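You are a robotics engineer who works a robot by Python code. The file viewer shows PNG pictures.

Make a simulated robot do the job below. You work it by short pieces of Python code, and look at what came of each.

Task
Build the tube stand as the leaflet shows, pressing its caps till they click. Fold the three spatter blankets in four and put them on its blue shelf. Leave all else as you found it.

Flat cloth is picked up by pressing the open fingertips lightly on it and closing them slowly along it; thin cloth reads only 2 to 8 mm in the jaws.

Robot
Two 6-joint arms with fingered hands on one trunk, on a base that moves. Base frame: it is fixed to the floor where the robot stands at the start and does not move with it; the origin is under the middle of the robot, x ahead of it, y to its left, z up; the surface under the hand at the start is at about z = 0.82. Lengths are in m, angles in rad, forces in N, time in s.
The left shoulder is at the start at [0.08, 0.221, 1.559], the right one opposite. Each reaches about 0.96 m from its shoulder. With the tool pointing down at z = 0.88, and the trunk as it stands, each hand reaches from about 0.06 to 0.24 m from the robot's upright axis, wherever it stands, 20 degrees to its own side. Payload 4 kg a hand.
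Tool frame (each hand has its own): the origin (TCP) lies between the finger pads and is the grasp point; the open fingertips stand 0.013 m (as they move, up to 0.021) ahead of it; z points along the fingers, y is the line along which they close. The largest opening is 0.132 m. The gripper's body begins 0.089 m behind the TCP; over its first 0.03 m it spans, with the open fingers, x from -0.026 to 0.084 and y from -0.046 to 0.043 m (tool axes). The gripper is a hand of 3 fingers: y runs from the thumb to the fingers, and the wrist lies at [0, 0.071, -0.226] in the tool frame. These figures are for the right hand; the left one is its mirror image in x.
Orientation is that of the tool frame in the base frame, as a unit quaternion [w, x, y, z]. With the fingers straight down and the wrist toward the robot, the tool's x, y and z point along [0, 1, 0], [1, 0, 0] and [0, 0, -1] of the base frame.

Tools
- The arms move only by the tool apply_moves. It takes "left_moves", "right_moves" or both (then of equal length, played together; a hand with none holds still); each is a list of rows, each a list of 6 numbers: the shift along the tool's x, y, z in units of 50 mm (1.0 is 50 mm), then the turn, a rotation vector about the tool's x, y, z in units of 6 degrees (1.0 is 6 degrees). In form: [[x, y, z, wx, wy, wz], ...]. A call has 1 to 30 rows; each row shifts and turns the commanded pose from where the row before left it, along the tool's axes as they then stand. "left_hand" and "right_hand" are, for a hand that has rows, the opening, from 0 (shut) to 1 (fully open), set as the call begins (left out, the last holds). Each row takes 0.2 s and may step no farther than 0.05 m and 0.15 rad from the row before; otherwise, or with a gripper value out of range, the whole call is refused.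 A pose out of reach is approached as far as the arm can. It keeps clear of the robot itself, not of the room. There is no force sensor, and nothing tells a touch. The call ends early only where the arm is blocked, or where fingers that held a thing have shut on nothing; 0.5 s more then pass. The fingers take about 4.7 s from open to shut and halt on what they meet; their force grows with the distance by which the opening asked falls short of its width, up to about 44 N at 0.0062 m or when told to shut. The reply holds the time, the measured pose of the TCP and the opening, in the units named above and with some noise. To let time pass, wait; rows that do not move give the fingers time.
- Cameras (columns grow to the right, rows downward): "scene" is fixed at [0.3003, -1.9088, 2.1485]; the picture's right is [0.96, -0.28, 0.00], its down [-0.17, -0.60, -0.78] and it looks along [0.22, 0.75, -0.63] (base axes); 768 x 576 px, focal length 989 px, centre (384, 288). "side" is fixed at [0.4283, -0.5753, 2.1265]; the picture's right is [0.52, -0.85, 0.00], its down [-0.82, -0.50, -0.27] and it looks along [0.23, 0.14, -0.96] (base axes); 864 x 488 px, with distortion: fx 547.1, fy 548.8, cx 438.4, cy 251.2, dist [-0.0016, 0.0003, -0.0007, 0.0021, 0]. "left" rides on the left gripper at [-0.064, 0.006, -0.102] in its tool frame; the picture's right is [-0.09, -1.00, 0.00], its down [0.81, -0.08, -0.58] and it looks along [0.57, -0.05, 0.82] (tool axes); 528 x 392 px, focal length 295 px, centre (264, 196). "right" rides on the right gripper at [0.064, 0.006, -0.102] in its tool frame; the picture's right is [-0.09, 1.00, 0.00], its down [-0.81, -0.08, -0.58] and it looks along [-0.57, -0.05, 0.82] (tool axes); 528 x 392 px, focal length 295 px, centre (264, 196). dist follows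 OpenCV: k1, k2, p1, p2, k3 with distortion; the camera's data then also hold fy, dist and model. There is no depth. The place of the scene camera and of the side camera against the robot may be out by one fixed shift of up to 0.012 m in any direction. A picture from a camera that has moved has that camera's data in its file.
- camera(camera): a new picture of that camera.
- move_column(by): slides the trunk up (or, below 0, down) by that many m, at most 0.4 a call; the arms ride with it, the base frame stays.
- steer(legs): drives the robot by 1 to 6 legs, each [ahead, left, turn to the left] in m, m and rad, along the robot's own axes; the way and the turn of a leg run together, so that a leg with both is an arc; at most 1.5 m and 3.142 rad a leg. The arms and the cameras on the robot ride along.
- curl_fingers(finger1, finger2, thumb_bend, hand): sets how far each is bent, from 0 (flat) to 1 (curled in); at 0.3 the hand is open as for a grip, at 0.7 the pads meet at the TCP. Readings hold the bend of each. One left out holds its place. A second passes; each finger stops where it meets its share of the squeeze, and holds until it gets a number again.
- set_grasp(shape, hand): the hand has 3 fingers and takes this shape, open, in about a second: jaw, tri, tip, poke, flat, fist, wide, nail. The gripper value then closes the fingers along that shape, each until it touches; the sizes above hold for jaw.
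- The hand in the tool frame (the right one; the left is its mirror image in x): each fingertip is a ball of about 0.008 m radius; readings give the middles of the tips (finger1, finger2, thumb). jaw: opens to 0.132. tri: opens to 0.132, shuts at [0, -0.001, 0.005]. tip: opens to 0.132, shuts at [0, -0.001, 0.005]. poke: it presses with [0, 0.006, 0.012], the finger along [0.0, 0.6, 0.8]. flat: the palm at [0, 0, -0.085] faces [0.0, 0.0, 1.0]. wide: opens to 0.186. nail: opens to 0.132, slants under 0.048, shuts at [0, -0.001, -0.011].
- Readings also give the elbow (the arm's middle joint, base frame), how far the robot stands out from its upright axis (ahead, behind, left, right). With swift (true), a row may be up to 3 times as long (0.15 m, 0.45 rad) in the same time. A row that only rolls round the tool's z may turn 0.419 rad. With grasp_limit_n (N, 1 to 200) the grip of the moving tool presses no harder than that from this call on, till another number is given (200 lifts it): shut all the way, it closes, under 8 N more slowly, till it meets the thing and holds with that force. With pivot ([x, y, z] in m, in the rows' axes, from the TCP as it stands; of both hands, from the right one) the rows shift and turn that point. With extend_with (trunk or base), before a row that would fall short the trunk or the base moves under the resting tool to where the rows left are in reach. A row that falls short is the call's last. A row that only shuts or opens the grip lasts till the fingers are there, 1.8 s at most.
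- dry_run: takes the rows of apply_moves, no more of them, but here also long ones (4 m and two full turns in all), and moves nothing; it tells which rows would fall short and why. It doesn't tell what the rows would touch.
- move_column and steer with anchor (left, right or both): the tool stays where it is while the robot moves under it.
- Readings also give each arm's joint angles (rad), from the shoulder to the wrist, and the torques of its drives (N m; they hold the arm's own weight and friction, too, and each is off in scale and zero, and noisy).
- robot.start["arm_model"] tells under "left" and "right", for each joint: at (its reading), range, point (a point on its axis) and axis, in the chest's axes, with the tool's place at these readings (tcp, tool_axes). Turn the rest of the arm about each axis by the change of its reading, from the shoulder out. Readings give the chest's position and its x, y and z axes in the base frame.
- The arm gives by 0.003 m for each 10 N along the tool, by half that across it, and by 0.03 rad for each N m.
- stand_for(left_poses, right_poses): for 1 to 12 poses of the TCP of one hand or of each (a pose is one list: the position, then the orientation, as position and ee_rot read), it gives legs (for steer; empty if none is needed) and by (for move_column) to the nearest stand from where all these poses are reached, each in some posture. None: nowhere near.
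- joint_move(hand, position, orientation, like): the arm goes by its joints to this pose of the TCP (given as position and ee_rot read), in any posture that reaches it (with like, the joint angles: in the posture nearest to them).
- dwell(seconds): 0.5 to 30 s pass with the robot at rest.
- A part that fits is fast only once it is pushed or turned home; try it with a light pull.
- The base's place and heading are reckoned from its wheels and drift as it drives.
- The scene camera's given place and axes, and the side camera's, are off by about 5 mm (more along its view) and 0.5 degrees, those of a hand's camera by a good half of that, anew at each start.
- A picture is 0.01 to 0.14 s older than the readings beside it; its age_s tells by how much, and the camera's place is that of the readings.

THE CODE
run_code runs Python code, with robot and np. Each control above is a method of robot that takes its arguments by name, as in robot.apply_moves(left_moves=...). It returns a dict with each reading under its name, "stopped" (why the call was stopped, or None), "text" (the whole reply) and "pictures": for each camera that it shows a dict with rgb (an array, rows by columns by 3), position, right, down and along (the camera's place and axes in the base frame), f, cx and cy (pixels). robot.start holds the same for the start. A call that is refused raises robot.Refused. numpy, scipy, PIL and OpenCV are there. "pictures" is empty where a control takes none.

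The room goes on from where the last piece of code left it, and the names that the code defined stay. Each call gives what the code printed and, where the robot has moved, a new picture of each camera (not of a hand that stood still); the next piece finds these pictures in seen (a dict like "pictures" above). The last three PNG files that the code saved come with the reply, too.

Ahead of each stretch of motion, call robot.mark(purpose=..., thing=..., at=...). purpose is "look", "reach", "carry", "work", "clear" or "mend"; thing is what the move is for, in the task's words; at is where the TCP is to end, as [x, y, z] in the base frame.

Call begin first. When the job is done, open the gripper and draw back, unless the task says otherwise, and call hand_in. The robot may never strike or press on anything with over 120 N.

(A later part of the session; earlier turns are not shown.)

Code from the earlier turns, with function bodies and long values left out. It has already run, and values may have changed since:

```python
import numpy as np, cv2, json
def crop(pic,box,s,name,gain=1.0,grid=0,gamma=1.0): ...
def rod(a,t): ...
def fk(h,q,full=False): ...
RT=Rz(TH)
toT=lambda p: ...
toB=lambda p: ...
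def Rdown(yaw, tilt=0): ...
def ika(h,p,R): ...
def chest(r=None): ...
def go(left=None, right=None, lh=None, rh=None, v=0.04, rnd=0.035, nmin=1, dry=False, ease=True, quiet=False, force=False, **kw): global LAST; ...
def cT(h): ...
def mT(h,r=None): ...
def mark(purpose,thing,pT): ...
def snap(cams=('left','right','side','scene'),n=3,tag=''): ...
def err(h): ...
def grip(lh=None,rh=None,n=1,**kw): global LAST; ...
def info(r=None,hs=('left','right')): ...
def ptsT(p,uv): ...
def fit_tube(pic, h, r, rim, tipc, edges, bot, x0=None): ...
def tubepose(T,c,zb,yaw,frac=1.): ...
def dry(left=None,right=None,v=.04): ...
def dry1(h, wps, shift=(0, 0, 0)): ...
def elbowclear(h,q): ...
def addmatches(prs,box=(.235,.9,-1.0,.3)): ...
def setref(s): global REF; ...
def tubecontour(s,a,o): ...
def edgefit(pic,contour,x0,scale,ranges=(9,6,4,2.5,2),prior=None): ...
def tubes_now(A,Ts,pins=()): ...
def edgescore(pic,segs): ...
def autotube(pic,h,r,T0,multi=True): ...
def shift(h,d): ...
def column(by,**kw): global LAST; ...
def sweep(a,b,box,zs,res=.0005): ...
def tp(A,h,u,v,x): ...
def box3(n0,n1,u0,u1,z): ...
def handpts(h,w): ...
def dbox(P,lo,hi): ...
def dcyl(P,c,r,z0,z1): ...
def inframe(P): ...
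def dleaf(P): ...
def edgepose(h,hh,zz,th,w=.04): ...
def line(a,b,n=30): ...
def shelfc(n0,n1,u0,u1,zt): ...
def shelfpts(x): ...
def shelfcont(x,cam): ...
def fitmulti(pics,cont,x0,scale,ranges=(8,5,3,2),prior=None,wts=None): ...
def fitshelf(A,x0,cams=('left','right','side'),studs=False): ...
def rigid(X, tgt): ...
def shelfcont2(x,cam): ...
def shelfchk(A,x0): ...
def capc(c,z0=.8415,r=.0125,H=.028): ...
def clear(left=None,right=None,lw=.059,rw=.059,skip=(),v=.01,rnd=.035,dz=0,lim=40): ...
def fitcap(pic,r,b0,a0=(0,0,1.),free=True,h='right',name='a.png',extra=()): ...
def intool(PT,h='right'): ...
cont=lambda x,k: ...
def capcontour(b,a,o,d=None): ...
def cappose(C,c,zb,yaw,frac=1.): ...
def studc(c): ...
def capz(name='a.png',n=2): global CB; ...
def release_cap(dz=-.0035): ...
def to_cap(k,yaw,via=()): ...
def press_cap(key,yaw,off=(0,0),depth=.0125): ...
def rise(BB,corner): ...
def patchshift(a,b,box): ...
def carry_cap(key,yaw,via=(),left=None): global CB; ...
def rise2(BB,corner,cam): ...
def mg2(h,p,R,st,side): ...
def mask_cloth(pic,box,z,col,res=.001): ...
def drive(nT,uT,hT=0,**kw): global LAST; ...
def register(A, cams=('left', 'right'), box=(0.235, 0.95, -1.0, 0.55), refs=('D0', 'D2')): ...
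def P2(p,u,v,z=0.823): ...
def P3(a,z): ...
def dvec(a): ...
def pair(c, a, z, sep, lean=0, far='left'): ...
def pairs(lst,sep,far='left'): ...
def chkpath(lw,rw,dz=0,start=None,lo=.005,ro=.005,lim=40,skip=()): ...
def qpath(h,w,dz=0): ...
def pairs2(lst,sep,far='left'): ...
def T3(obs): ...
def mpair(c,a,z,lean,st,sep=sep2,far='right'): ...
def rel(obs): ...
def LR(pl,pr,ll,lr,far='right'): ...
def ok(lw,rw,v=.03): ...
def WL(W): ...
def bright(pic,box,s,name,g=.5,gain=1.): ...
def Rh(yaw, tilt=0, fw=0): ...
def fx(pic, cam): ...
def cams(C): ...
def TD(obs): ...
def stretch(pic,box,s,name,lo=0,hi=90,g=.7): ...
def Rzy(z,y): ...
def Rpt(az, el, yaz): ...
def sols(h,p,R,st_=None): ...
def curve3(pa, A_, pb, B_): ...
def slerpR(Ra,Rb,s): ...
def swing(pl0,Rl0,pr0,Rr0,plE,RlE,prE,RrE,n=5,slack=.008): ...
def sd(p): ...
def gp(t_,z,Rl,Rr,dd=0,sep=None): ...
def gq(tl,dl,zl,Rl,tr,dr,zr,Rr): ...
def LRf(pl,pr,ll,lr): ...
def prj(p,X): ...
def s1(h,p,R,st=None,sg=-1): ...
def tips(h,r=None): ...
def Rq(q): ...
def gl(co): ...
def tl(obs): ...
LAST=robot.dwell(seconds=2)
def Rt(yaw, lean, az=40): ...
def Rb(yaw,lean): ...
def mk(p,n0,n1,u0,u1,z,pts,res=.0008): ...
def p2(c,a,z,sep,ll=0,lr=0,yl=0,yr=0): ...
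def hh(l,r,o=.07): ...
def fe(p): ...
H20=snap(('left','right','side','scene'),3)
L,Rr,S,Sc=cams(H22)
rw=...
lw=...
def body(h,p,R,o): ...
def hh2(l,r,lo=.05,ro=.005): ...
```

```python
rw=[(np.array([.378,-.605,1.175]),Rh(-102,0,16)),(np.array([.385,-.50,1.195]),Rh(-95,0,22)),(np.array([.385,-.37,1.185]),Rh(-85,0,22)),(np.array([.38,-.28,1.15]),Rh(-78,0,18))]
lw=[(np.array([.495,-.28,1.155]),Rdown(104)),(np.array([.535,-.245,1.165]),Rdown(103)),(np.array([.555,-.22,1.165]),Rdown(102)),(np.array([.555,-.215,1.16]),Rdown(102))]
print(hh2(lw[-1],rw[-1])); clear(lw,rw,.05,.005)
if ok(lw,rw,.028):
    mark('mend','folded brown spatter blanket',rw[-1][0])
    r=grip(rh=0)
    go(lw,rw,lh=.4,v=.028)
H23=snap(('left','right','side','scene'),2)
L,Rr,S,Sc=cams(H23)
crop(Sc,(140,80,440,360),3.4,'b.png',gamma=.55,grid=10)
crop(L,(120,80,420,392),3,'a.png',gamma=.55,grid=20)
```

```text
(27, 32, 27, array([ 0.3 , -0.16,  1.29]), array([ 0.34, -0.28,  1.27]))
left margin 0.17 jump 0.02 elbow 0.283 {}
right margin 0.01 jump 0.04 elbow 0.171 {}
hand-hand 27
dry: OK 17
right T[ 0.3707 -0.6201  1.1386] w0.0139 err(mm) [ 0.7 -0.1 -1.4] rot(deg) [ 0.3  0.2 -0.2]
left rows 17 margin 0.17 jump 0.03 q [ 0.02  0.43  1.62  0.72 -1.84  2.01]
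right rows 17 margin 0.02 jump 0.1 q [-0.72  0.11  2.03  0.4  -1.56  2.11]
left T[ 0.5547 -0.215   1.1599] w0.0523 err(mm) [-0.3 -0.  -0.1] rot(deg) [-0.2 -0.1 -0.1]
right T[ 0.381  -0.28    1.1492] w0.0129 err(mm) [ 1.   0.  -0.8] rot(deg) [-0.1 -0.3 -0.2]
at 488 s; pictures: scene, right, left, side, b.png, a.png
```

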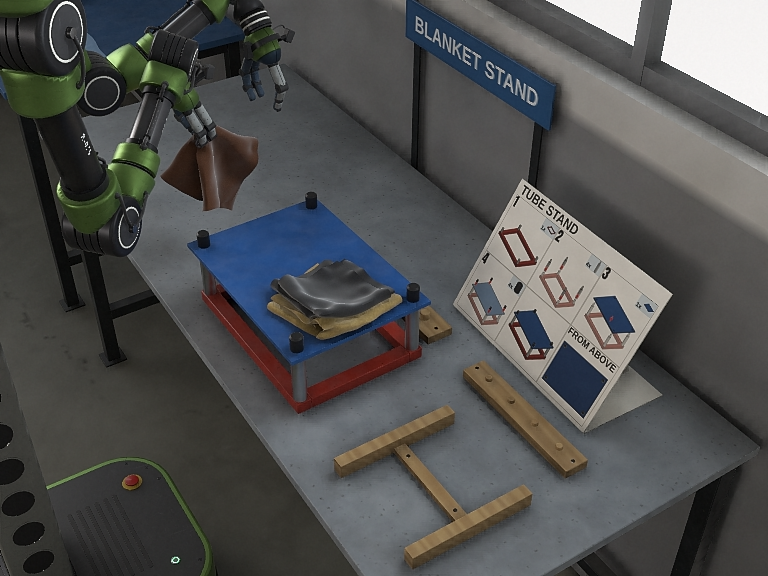

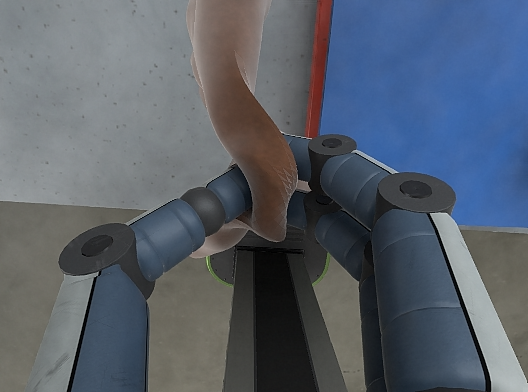

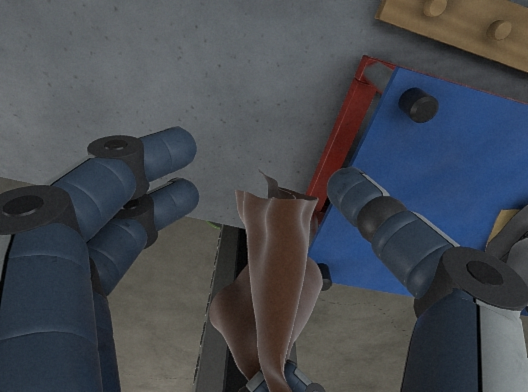

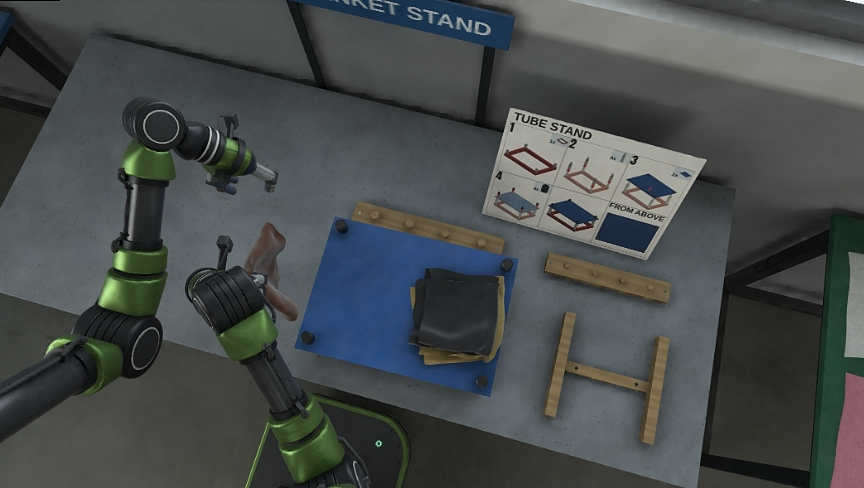

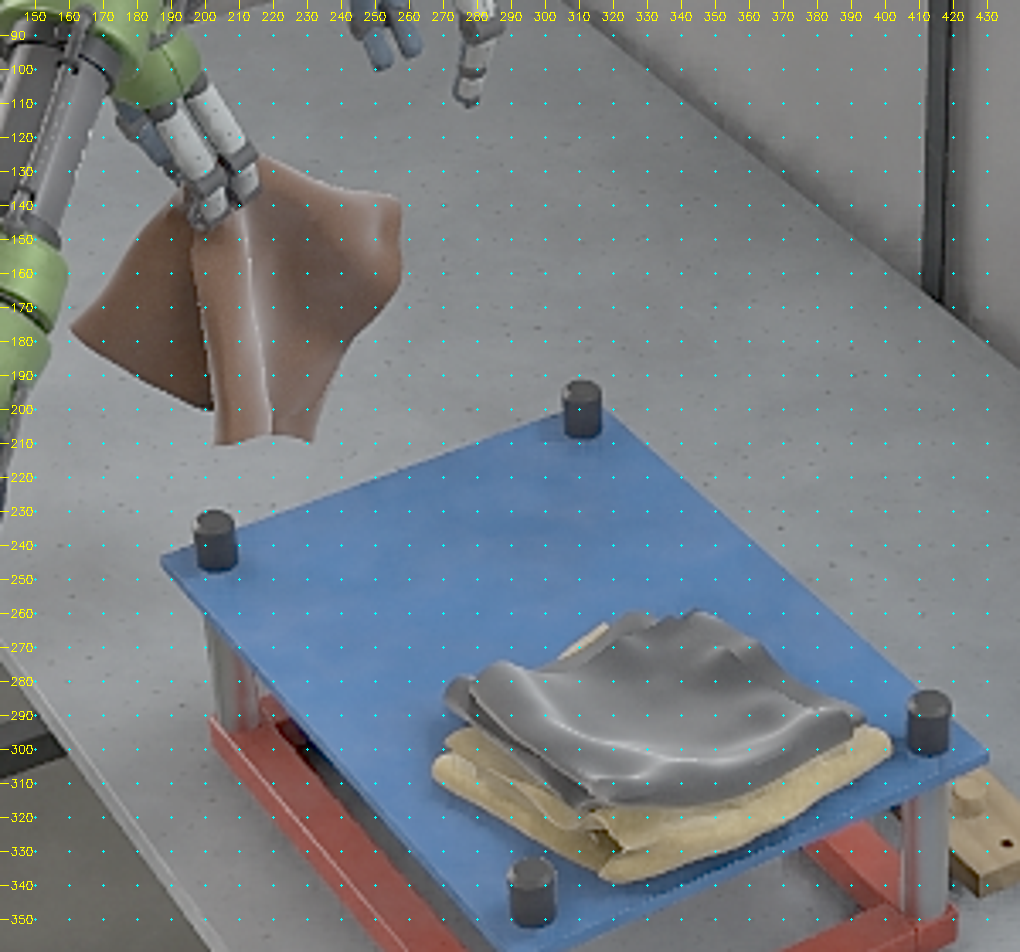

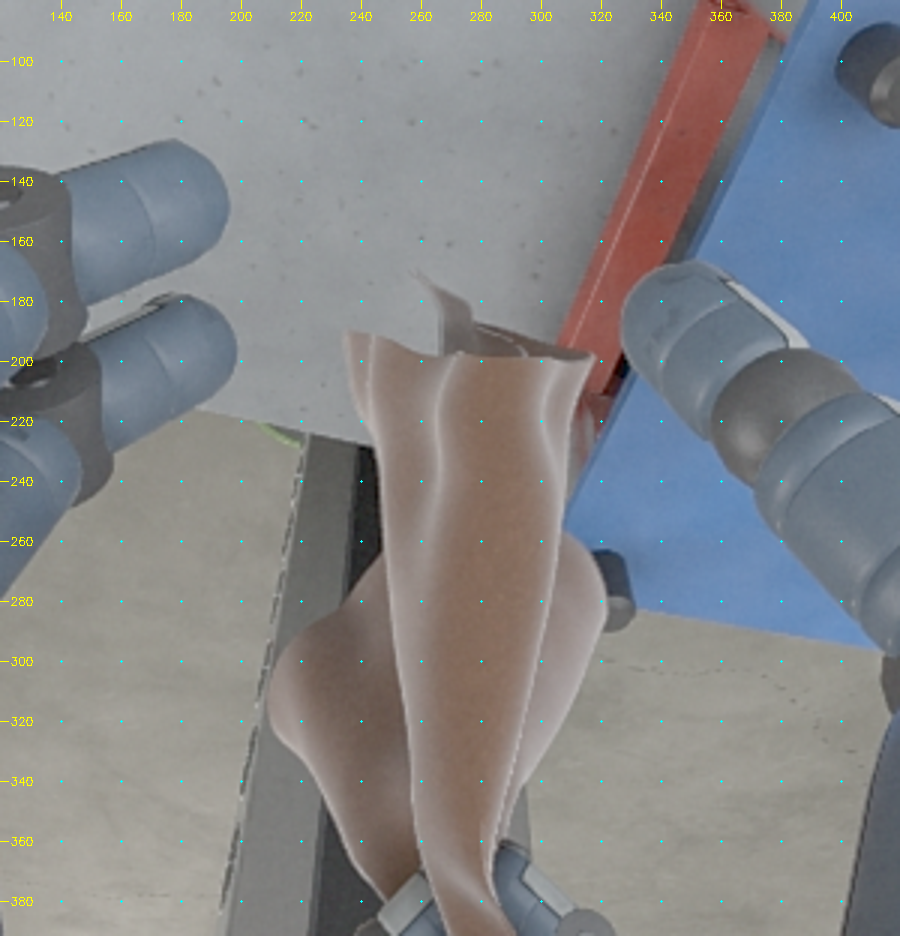

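```python
pR,RR_=mT('right')
for nm,o in dict(top=[(L,282,199),(S,270,222),(Sc,256,137.5)],rside=[(L,317,198),(S,285,239),(Sc,258,160)],lside=[(L,236,190),(S,262,232)],corner=[(L,259,170),(Sc,232,209)]).items():
    X=T3(o); print(nm,X,(X[0]-pR).round(3))
print('ridge'); curve3(L,[(284,240),(280,290),(274,340)],Sc,[(256,137.5),(245,136),(236,134),(225,129),(215,125)])
print('right free edge'); curve3(Sc,[(258,150),(257,163),(250,172),(242,182)],L,[(300,198),(317,198),(305,196),(285,188),(272,180),(259,170)])
crop(S,(225,205,320,335),7,'a.png',gamma=.55,grid=10)
crop(Sc,(150,105,275,220),8,'b.png',gamma=.55,grid=10)
```

```text
top (array([ 0.5111, -0.2459,  1.0966]), array([3.4, 4.8, 1.8])) [ 0.13   0.034 -0.053]
rside (array([ 0.4964, -0.279 ,  1.0642]), array([1.1, 1.3, 1.3])) [ 0.115  0.001 -0.085]
lside (array([ 0.492 , -0.2215,  1.0647]), array([8.7, 8.7])) [ 0.111  0.058 -0.084]
corner (array([ 0.4408, -0.2453,  0.9424]), array([0.8, 0.8])) [ 0.06   0.035 -0.207]
ridge
    [ 0.4873 -0.2513  1.1109] [0.1 0.1]
    [ 0.4586 -0.2574  1.1293] [0.1 0.1]
    [ 0.4332 -0.2607  1.1505] [0. 0.]
right free edge
    [ 0.5044 -0.2638  1.0794] [0. 0.]
    [ 0.4939 -0.2775  1.0584] [0. 0.]
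    [ 0.4806 -0.2674  1.0352] [0. 0.]
    [ 0.471  -0.2408  0.9991] [0. 0.]
at 488 s; pictures: a.png, b.png
```

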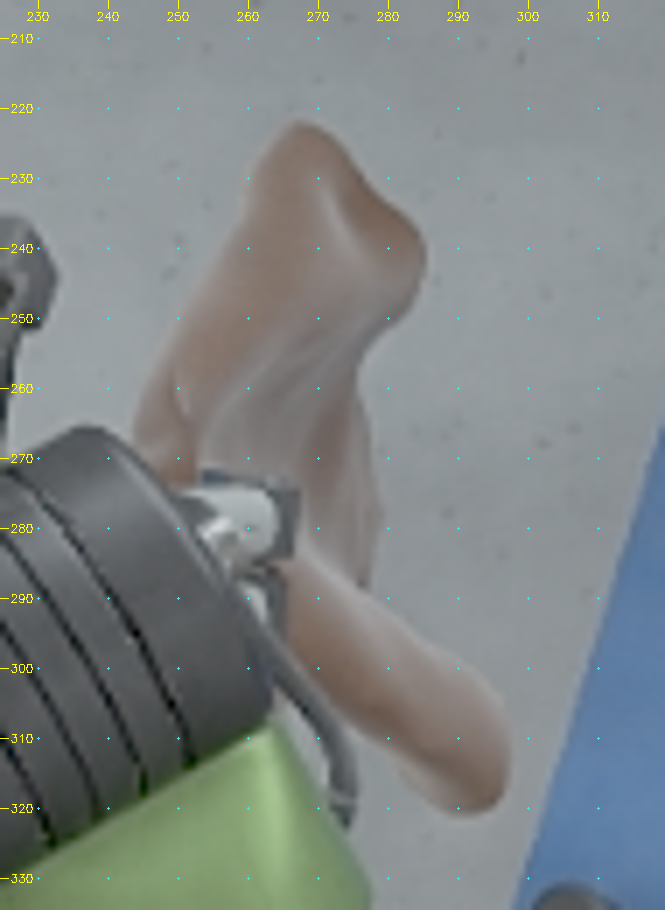

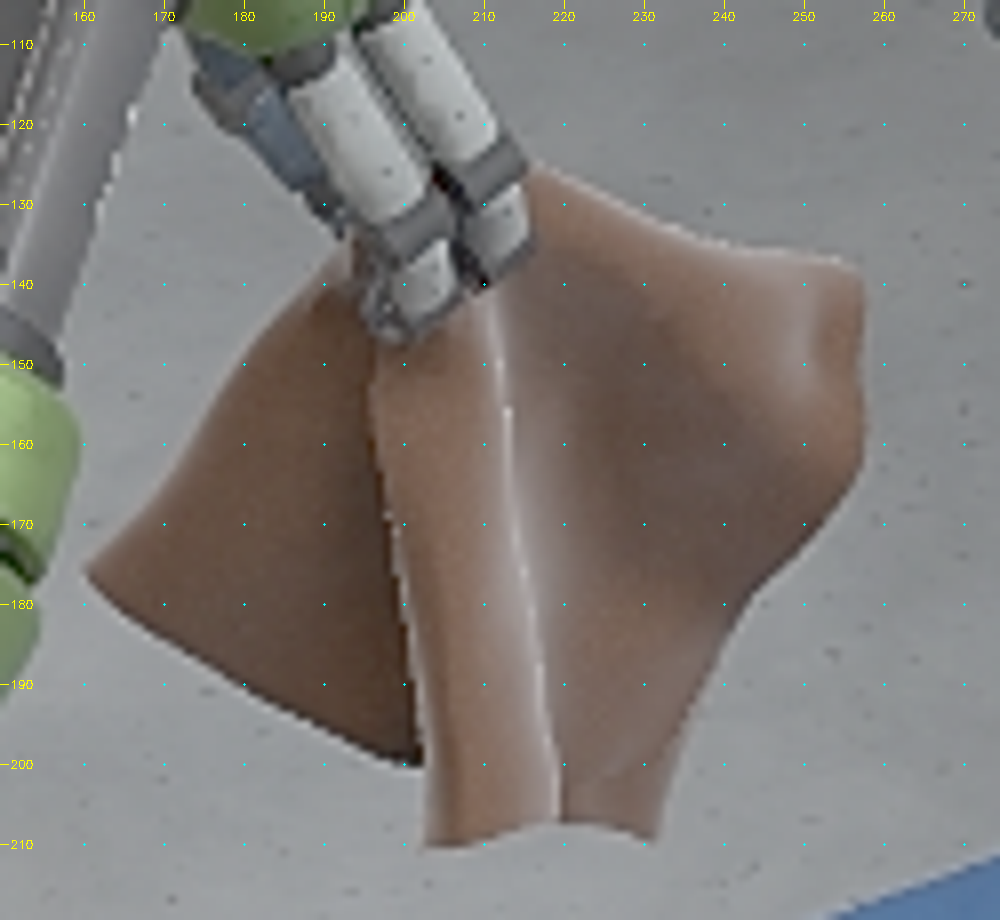

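```python
Pp=np.array([.4775,-.2535,1.085])
for back in(0,8,14):
    R_=Rt(103,-back,13); print(back,s1('left',Pp,R_),hh2((Pp,R_),cT('right'),.075,.013))
Rp=Rt(103,-9,13)
lw=[(np.array([.515,-.243,1.128]),Rt(103,-4,13)),(np.array([.492,-.25,1.102]),Rt(103,-8,13)),(Pp,Rp)]
qpath('left',lw); clear(lw,None,.075,.013); print([hh2(w,cT('right'),.075,.013)[:3] for w in lw]); print(ok(lw,None,.018))
```

```text
0 m0.31 ec0.27 [-0.05  0.15  1.79  0.68 -1.7   2.01] (12, 34, 27, array([ 0.38, -0.18,  1.29]), array([ 0.34, -0.28,  1.27]))
8 m0.23 ec0.29 [-0.03  0.23  1.68  0.73 -1.78  2.07] (13, 33, 27, array([ 0.32, -0.17,  1.27]), array([ 0.34, -0.28,  1.27]))
14 m0.17 ec0.31 [-0.02  0.29  1.59  0.76 -1.83  2.11] (15, 33, 27, array([ 0.35, -0.17,  1.27]), array([ 0.34, -0.28,  1.27]))
   left [ 0.515 -0.243  1.128] [-0.03  0.34  1.67  0.71 -1.81  2.08] m 0.20 ec 0.33
   left [ 0.492 -0.25   1.102] [-0.03  0.29  1.65  0.73 -1.8   2.09] m 0.21 ec 0.31
   left [ 0.478 -0.254  1.085] [-0.04  0.26  1.65  0.73 -1.78  2.08] m 0.23 ec 0.30
left margin 0.17 jump 0.02 elbow 0.302 {}
[(20, 33, 27), (14, 33, 27), (13, 33, 27)]
dry: OK 8
True
at 488 s; pictures: scene, side
```

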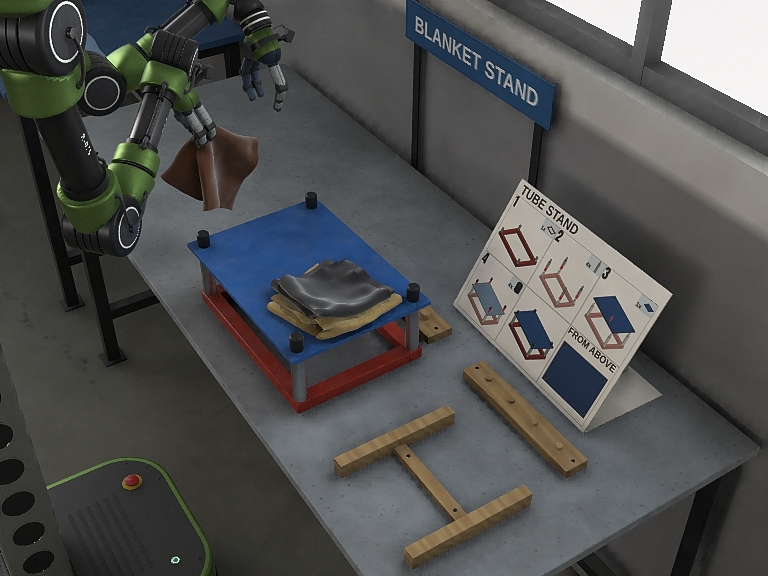

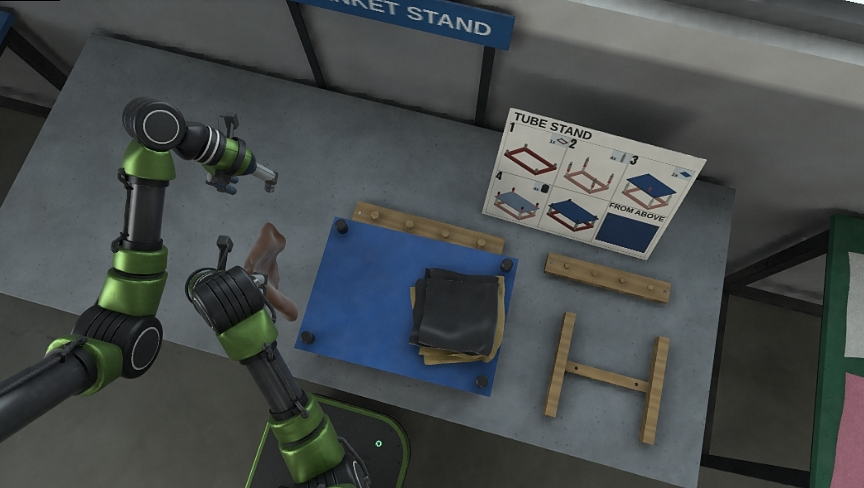

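```python
mark('mend','folded brown spatter blanket',Pp)
r=go(lw,None,lh=.5,v=.016,rnd=.015)
H24=snap(('left','right','side','scene'),2)
L,Rr,S,Sc=cams(H24)
crop(Sc,(150,80,300,220),6.5,'b.png',gamma=.55,grid=10)
crop(L,(100,20,430,392),2.6,'a.png',gamma=.5,grid=20)
```

```text
left rows 9 margin 0.17 jump 0.03 q [-0.04  0.26  1.65  0.73 -1.78  2.08]
left T[ 0.4769 -0.2535  1.0847] w0.0662 err(mm) [-0.6 -0.  -0.3] rot(deg) [ 0.1 -0.2 -0.1]
at 491 s; pictures: scene, left, side, b.png, a.png
```

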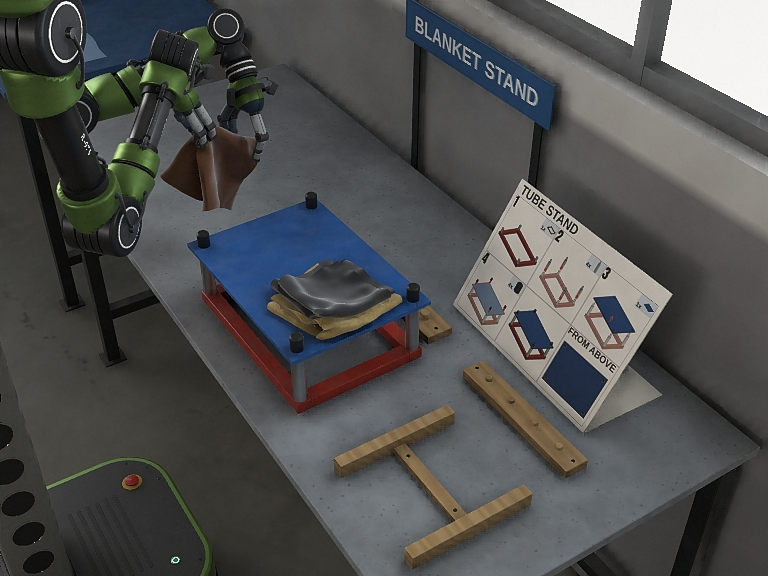

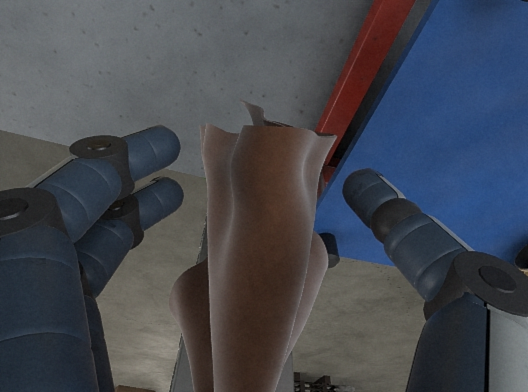

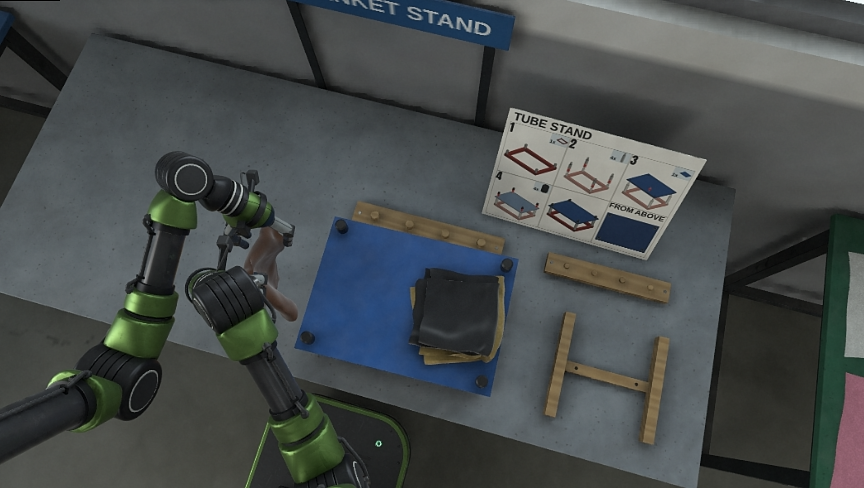

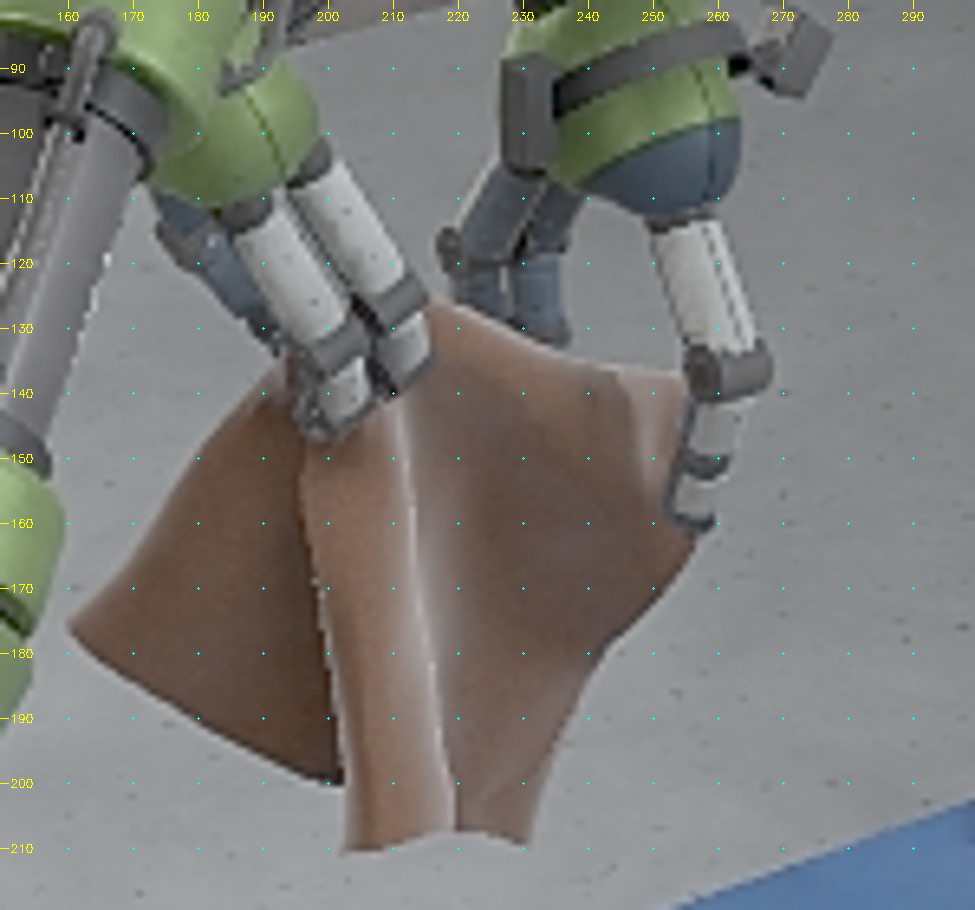

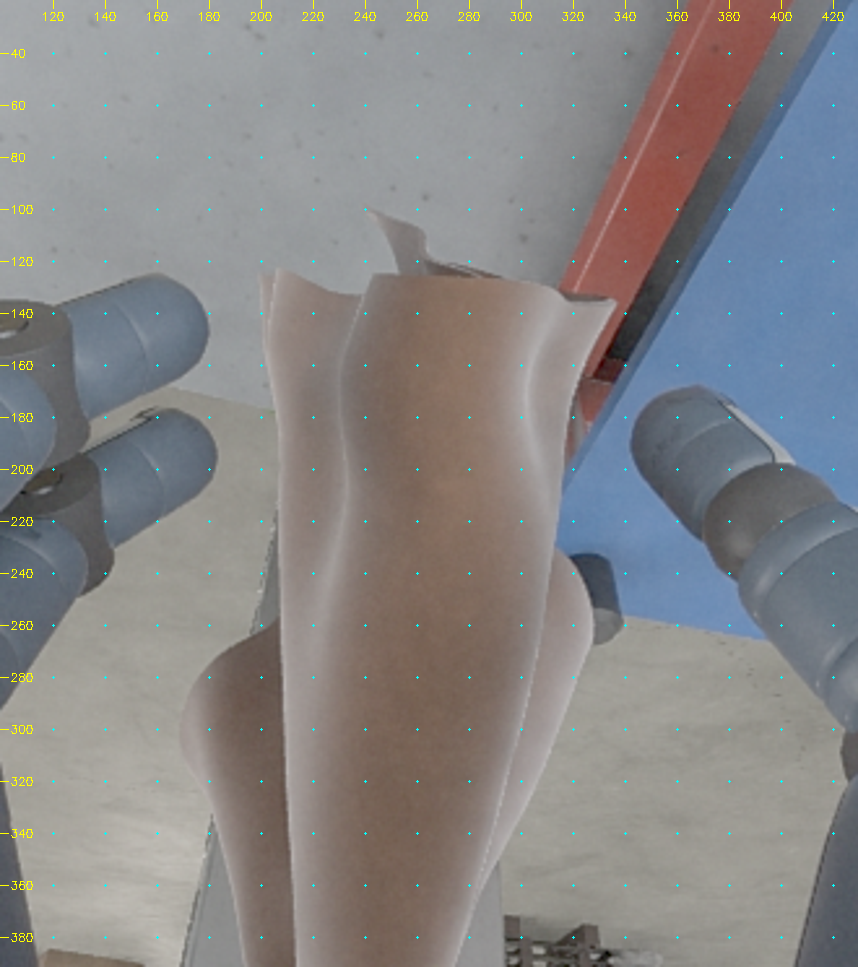

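```python
L23=cams(H23)[0]; pl_,Rl_=mT('left')
for nm,a_,b_ in(('top',(243,125),(272,197)),('r',(335,135),(317,198)),('l',(202,123),(238,190)),('top2',(300,127),(296,199))):
    X=T3([(L,*a_),(L23,*b_)]); print(nm,X,(Rl_.T@(X[0]-pl_)).round(3))
X=T3([(L,280,126),(Sc,255,137.5)]); print(X,(Rl_.T@(X[0]-pl_)).round(3))
X=T3([(L,335,135),(Sc,257,161)]); print(X,(Rl_.T@(X[0]-pl_)).round(3))
```

```text
top (array([ 0.5003, -0.2391,  1.0831]), array([0.1, 0.1])) [-0.026  0.009 -0.002]
r (array([ 0.4943, -0.2812,  1.0587]), array([0.1, 0.1])) [-0.015 -0.031  0.024]
l (array([ 0.4504, -0.2216,  1.0096]), array([0.2, 0.2])) [0.007 0.037 0.077]
top2 (array([ 0.5114, -0.2533,  1.0946]), array([0.9, 0.9])) [-0.032 -0.007 -0.015]
(array([ 0.5098, -0.2466,  1.0982]), array([2.3, 2.3])) [-0.031 -0.001 -0.018]
(array([ 0.4952, -0.2787,  1.0632]), array([1.4, 1.4])) [-0.015 -0.029  0.019]
at 491 s; pictures: none, as the robot has not moved
```

```python
grip(lh=0,n=2)
H25=snap(('left','right','side','scene'),2)
L,Rr,S,Sc=cams(H25)
crop(L,(130,40,400,392),2.8,'a.png',gamma=.5,grid=20)
print(np.linalg.norm(mT('left')[0]-mT('right')[0]))
```

```text
left T[ 0.4772 -0.2534  1.0849] w0.0000 err(mm) [-0.3  0.1 -0.1] rot(deg) [ 0.1 -0.2 -0.1]
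0.11861256257243583
at 494 s; pictures: scene, left, side, a.png
```

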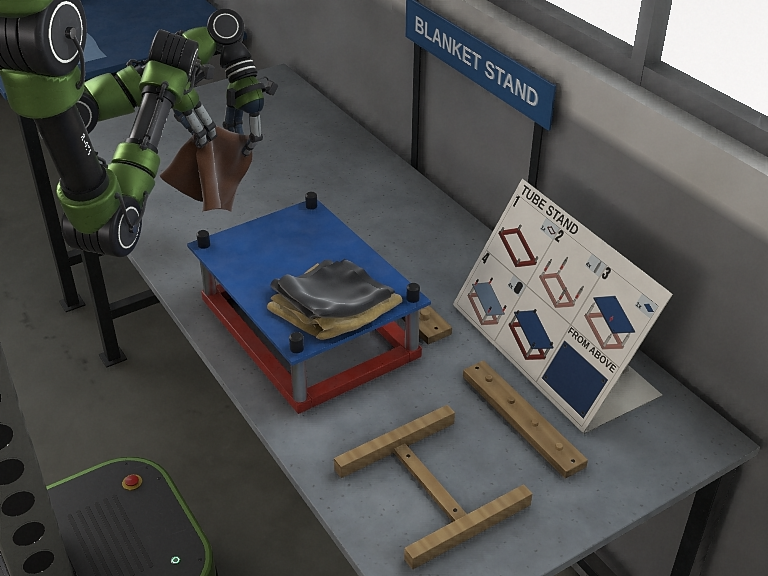

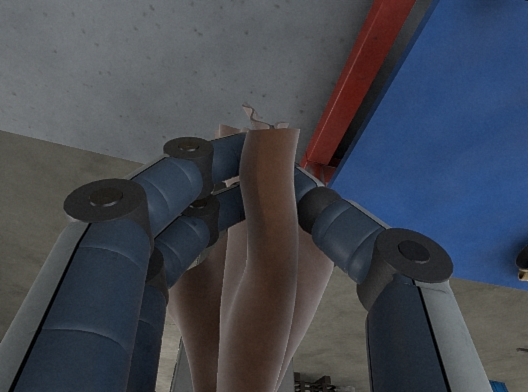

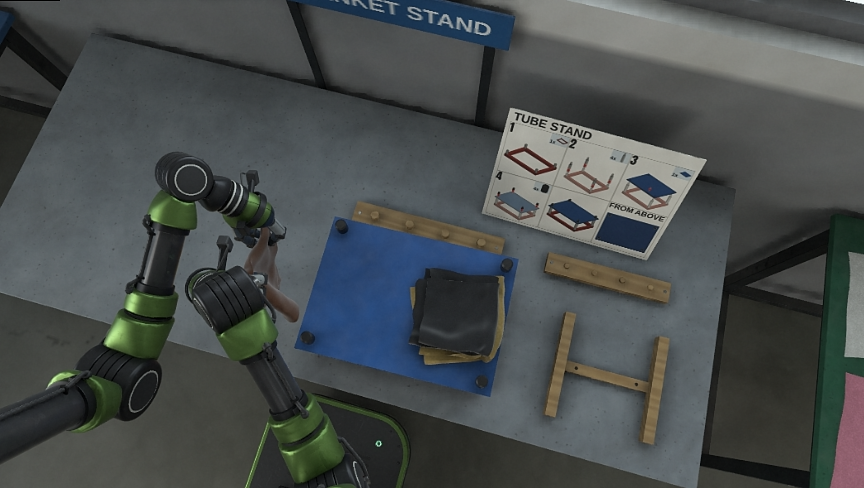

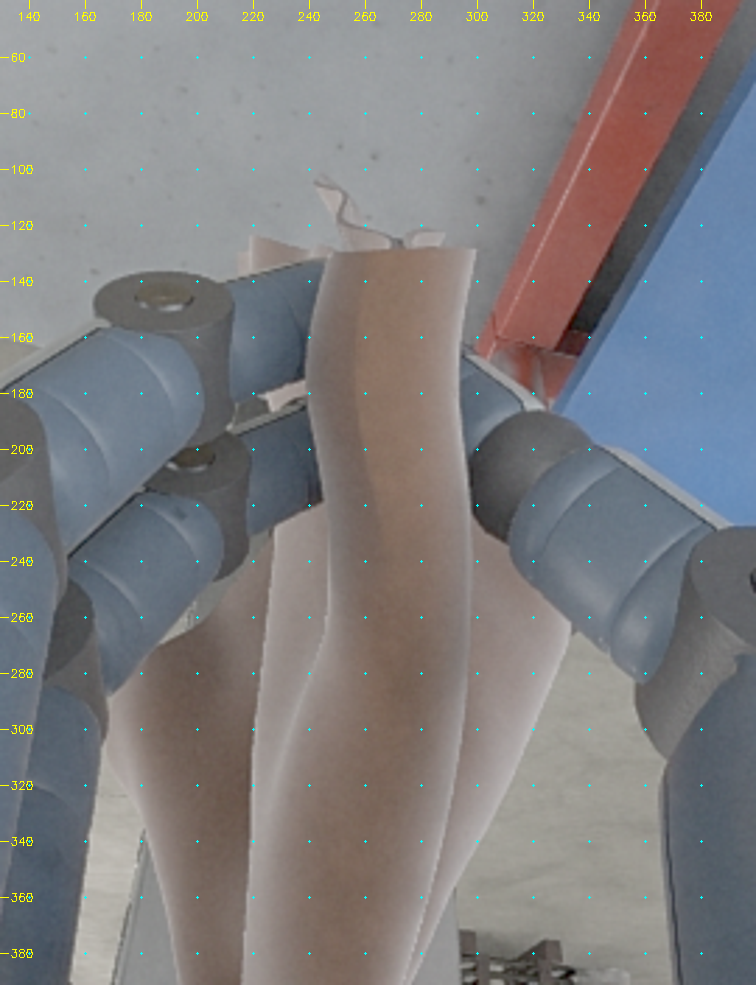

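```python
lw=[(np.array([.491,-.258,1.104]),Rt(98,-5,8)),(np.array([.5005,-.263,1.125]),Rt(94,0,4))]
rw=[(np.array([.379,-.277,1.137]),Rh(-82,0,14)),(np.array([.378,-.272,1.125]),Rh(-86,0,10))]
print([hh2(l_,r_,.005,.013)[:3] for l_,r_ in zip(lw,rw)],[hh(l_,r_,.005)[0] for l_,r_ in zip(lw,rw)])
print('H20',hh2(mT('left',H20['r']),mT('right',H20['r']),.005,.005)[:3])
if ok(lw,rw,.015):
    mark('mend','folded brown spatter blanket',lw[-1][0])
    go(lw,rw,v=.015)
H26=snap(('left','right','side','scene'),3)
L,Rr,S,Sc=cams(H26)
crop(L,(150,20,370,300),3.5,'a.png',gamma=.5,grid=20)
crop(Sc,(150,95,300,230),6.5,'b.png',gamma=.55,grid=10)
crop(S,(225,205,320,335),7,'c.png',gamma=.55,grid=10)
```

```text
[(7, 33, 27), (7, 33, 27)] [np.float64(24.0), np.float64(10.0)]
H20 (-1, 27, 28)
dry: OK 6
left rows 6 margin 0.17 jump 0.03 q [-0.07  0.29  1.73  0.72 -1.84  1.96]
right rows 6 margin 0.45 jump 0.03 q [-0.69  0.13  1.94  0.44 -1.51  2.25]
left T[ 0.5    -0.2633  1.1245] w0.0000 err(mm) [-0.5 -0.3 -0.5] rot(deg) [-0.  -0.2 -0. ]
right T[ 0.3796 -0.2725  1.1246] w0.0129 err(mm) [ 1.6 -0.5 -0.4] rot(deg) [-0.   0.1  0. ]
at 496 s; pictures: scene, right, left, side, a.png, b.png, c.png
```

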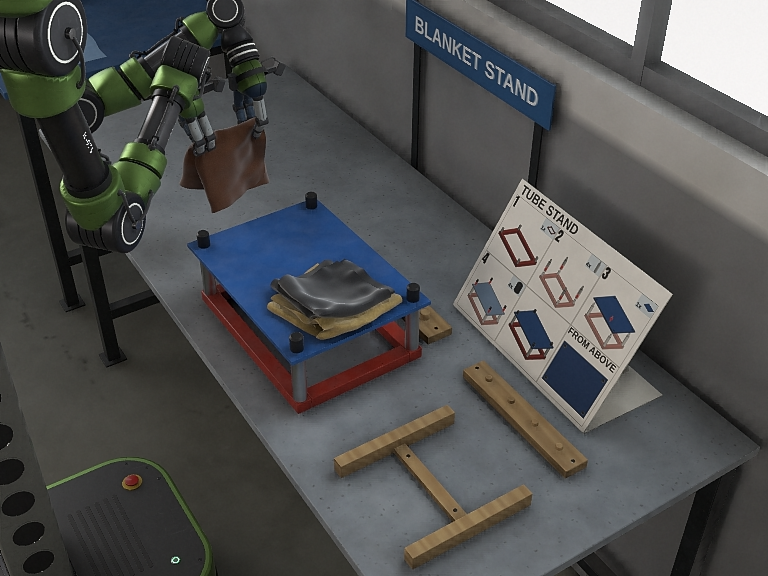

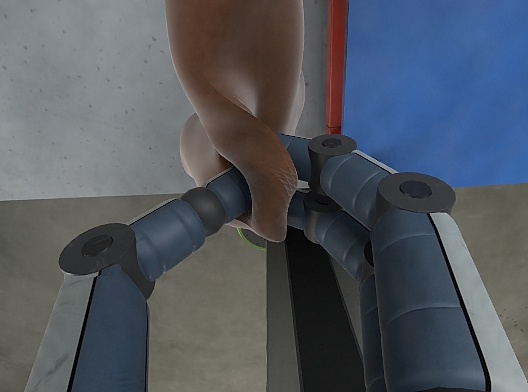

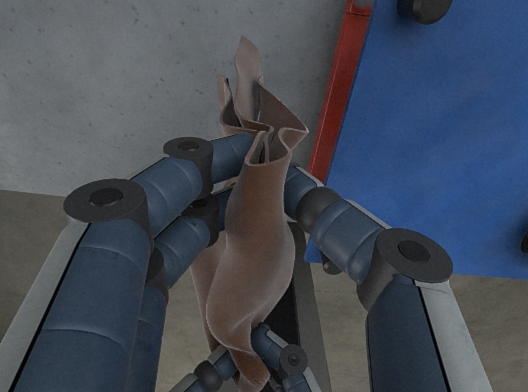

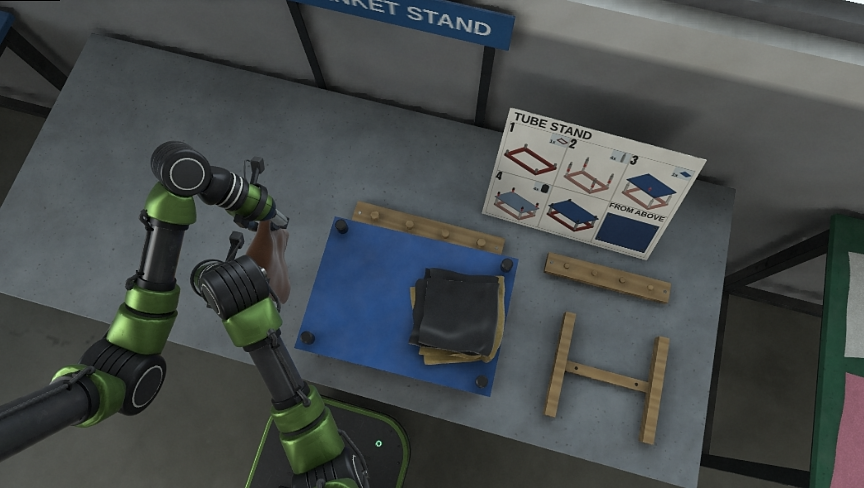

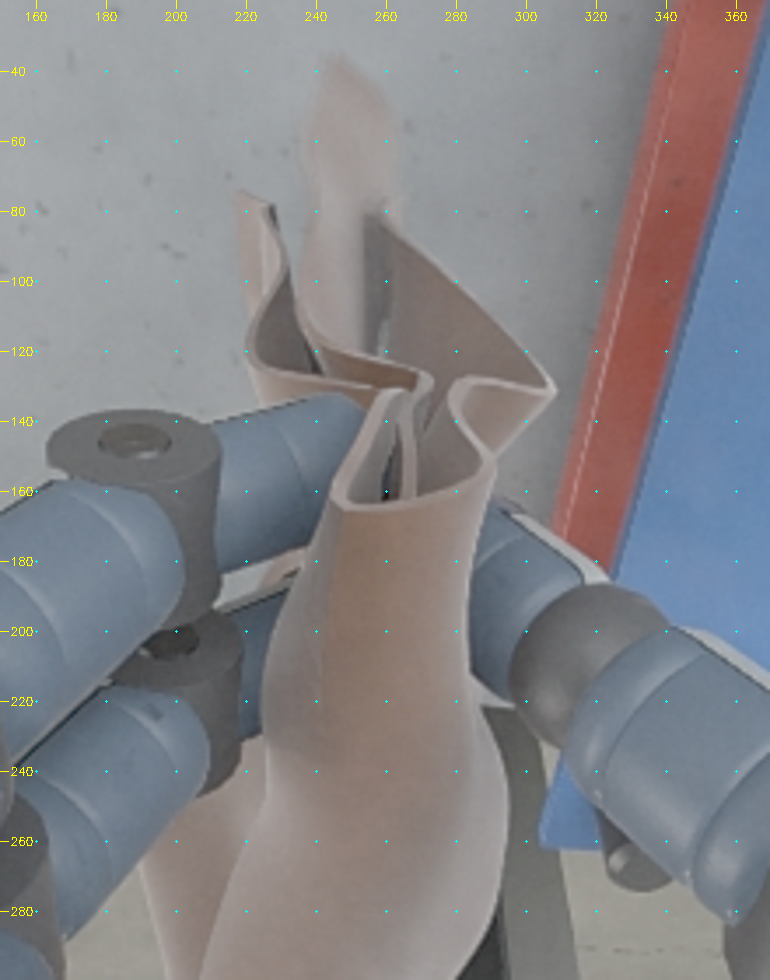

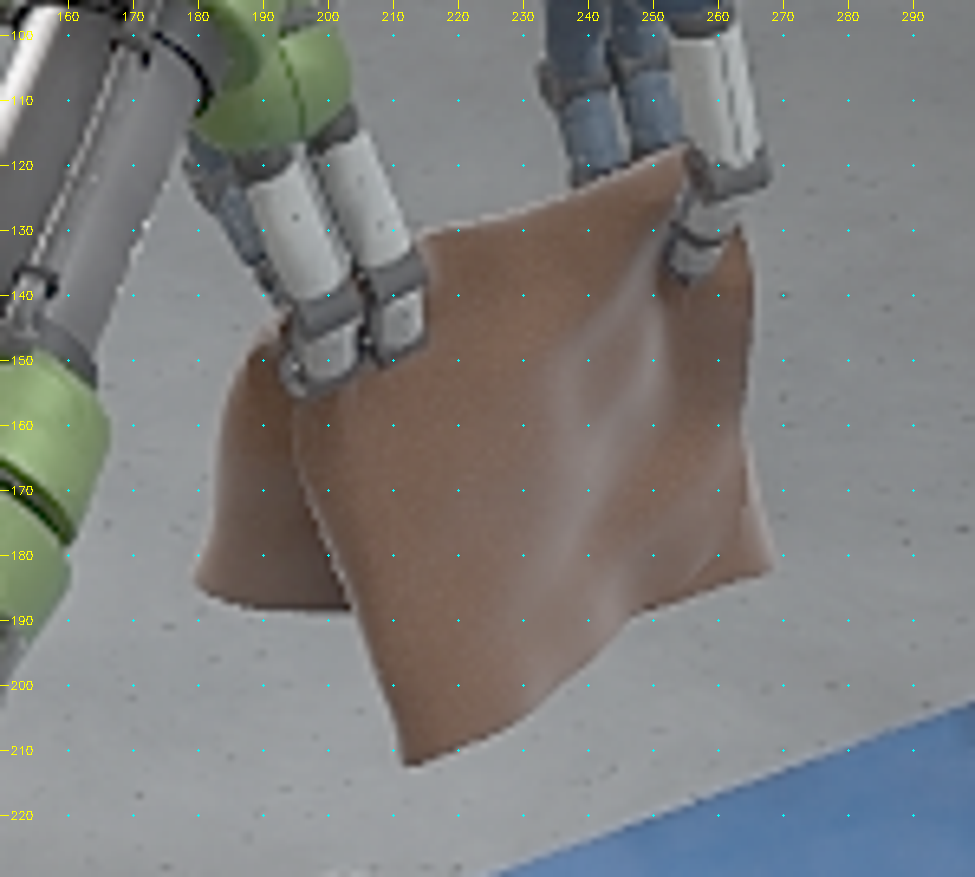

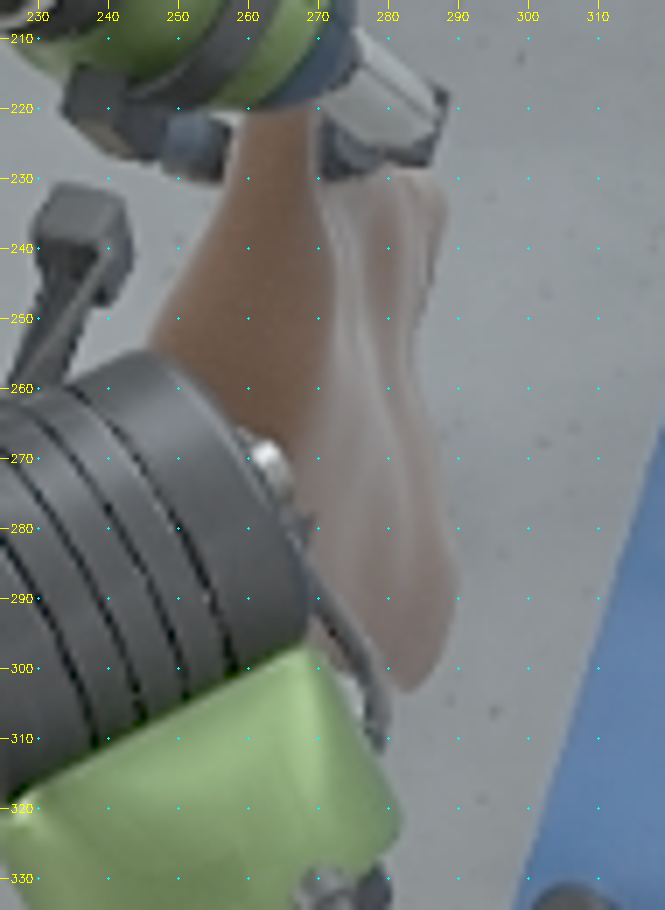

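```python
cm_=(mT('left')[0]+mT('right')[0])/2; print(cm_)
for nm,o in dict(BR=[(L,246,35),(Sc,268,182)],TR=[(L,255,80),(Sc,262,181)],N1=[(S,283,303),(Sc,212,212)],N2=[(Rr,181,150),(Sc,180,185)]).items():
    X=T3(o); print(nm,X[0],(X[0]-cm_).round(3),X[1])
sepB=.1225
def p3(c,a,z,l,fw=10):
    (pl,Rl),(pr,Rr2)=p2(c,a,z,sepB,l,l)
    return (pl,Rl),(pr,rod(np.r_[dvec(a+90),0],-np.radians(fw))@Rr2)
lst=[((.4405,-.268),3.5,1.085,0),((.442,-.295),3,1.056,-2),((.445,-.36),3,1.046,-6),((.449,-.43),3,1.03,-9),((.451,-.472),3,1.012,-9)]
W_=[p3(*x_) for x_ in lst]
lw,rw=WL(W_); print([hh2(l_,r_,.005,.013)[:3] for l_,r_ in W_]); clear(lw,rw,.005,.013); print(ok(lw,rw,.02))
```

```text
[ 0.4398 -0.2679  1.1245]
BR [ 0.5327 -0.2437  0.9802] [ 0.093  0.024 -0.144] [2.9 2.9]
TR [ 0.51   -0.2561  0.9974] [ 0.07   0.012 -0.127] [0.6 0.6]
N1 [ 0.3775 -0.2979  0.988 ] [-0.062 -0.03  -0.137] [1.3 1.3]
N2 [ 0.3529 -0.203   1.007 ] [-0.087  0.065 -0.118] [6.2 6.2]
[(10, 27, 28), (10, 27, 28), (9, 27, 28), (9, 27, 28), (9, 27, 28)]
left margin 0.18 jump 0.04 elbow 0.298 {'shelf': (30.6, 0.96, 0.0), 'capped': (39.0, 0.64, 9.0)}
right margin 0.48 jump 0.03 elbow 0.178 {'shelf': (27.0, 0.96, 9.0)}
hand-hand 8
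dry: OK 15
True
at 496 s; pictures: scene, side
```

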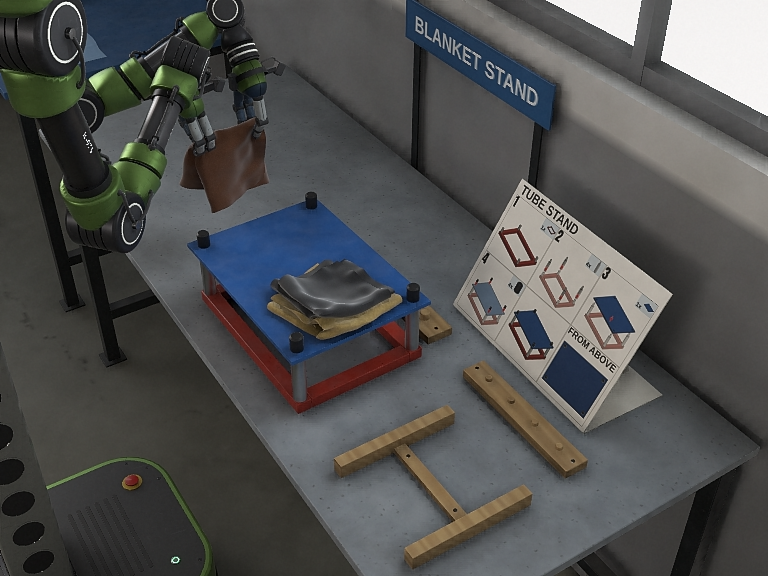

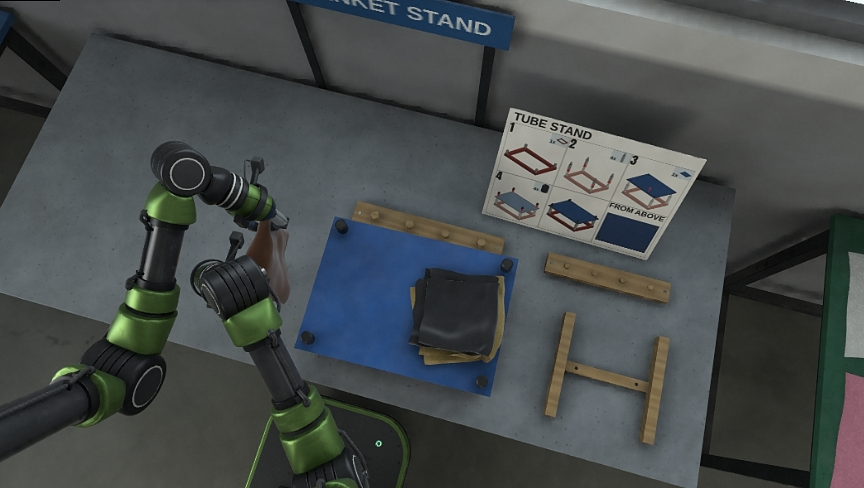

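```python
lst=[((.442,-.268),3.5,1.085,0),((.444,-.295),3,1.056,-2),((.447,-.36),3,1.046,-6),((.450,-.43),3,1.03,-9),((.452,-.474),3,1.011,-9)]
W_=[p3(*x_) for x_ in lst]; lw,rw=WL(W_)
mark('mend','folded brown spatter blanket',(.39,-.49,.997))
go(lw,rw,v=.02,rnd=.025)
H27=snap(('left','right','side','scene'),2)
L,Rr,S,Sc=cams(H27)
crop(S,(260,195,490,380),4.2,'a.png',gamma=.55,grid=10)
crop(Sc,(170,130,420,345),4,'b.png',gamma=.55,grid=10)
bright(L,(0,0,400,300),2.4,'c.png',g=.55)
```

```text
left rows 15 margin 0.19 jump 0.07 q [-0.53  0.49  1.12  0.47 -1.32  2.08]
right rows 15 margin 0.47 jump 0.06 q [-0.06 -0.16  1.87  0.85 -1.53  1.56]
left T[ 0.5128 -0.4723  1.0115] w0.0000 err(mm) [-0.3 -1.5  0.5] rot(deg) [-0.2 -0.   0.1]
right T[ 0.3918 -0.4786  1.0101] w0.0129 err(mm) [ 1.  -1.4 -0.9] rot(deg) [ 0.  -0.2 -0. ]
at 500 s; pictures: scene, right, left, side, a.png, b.png, c.png
```

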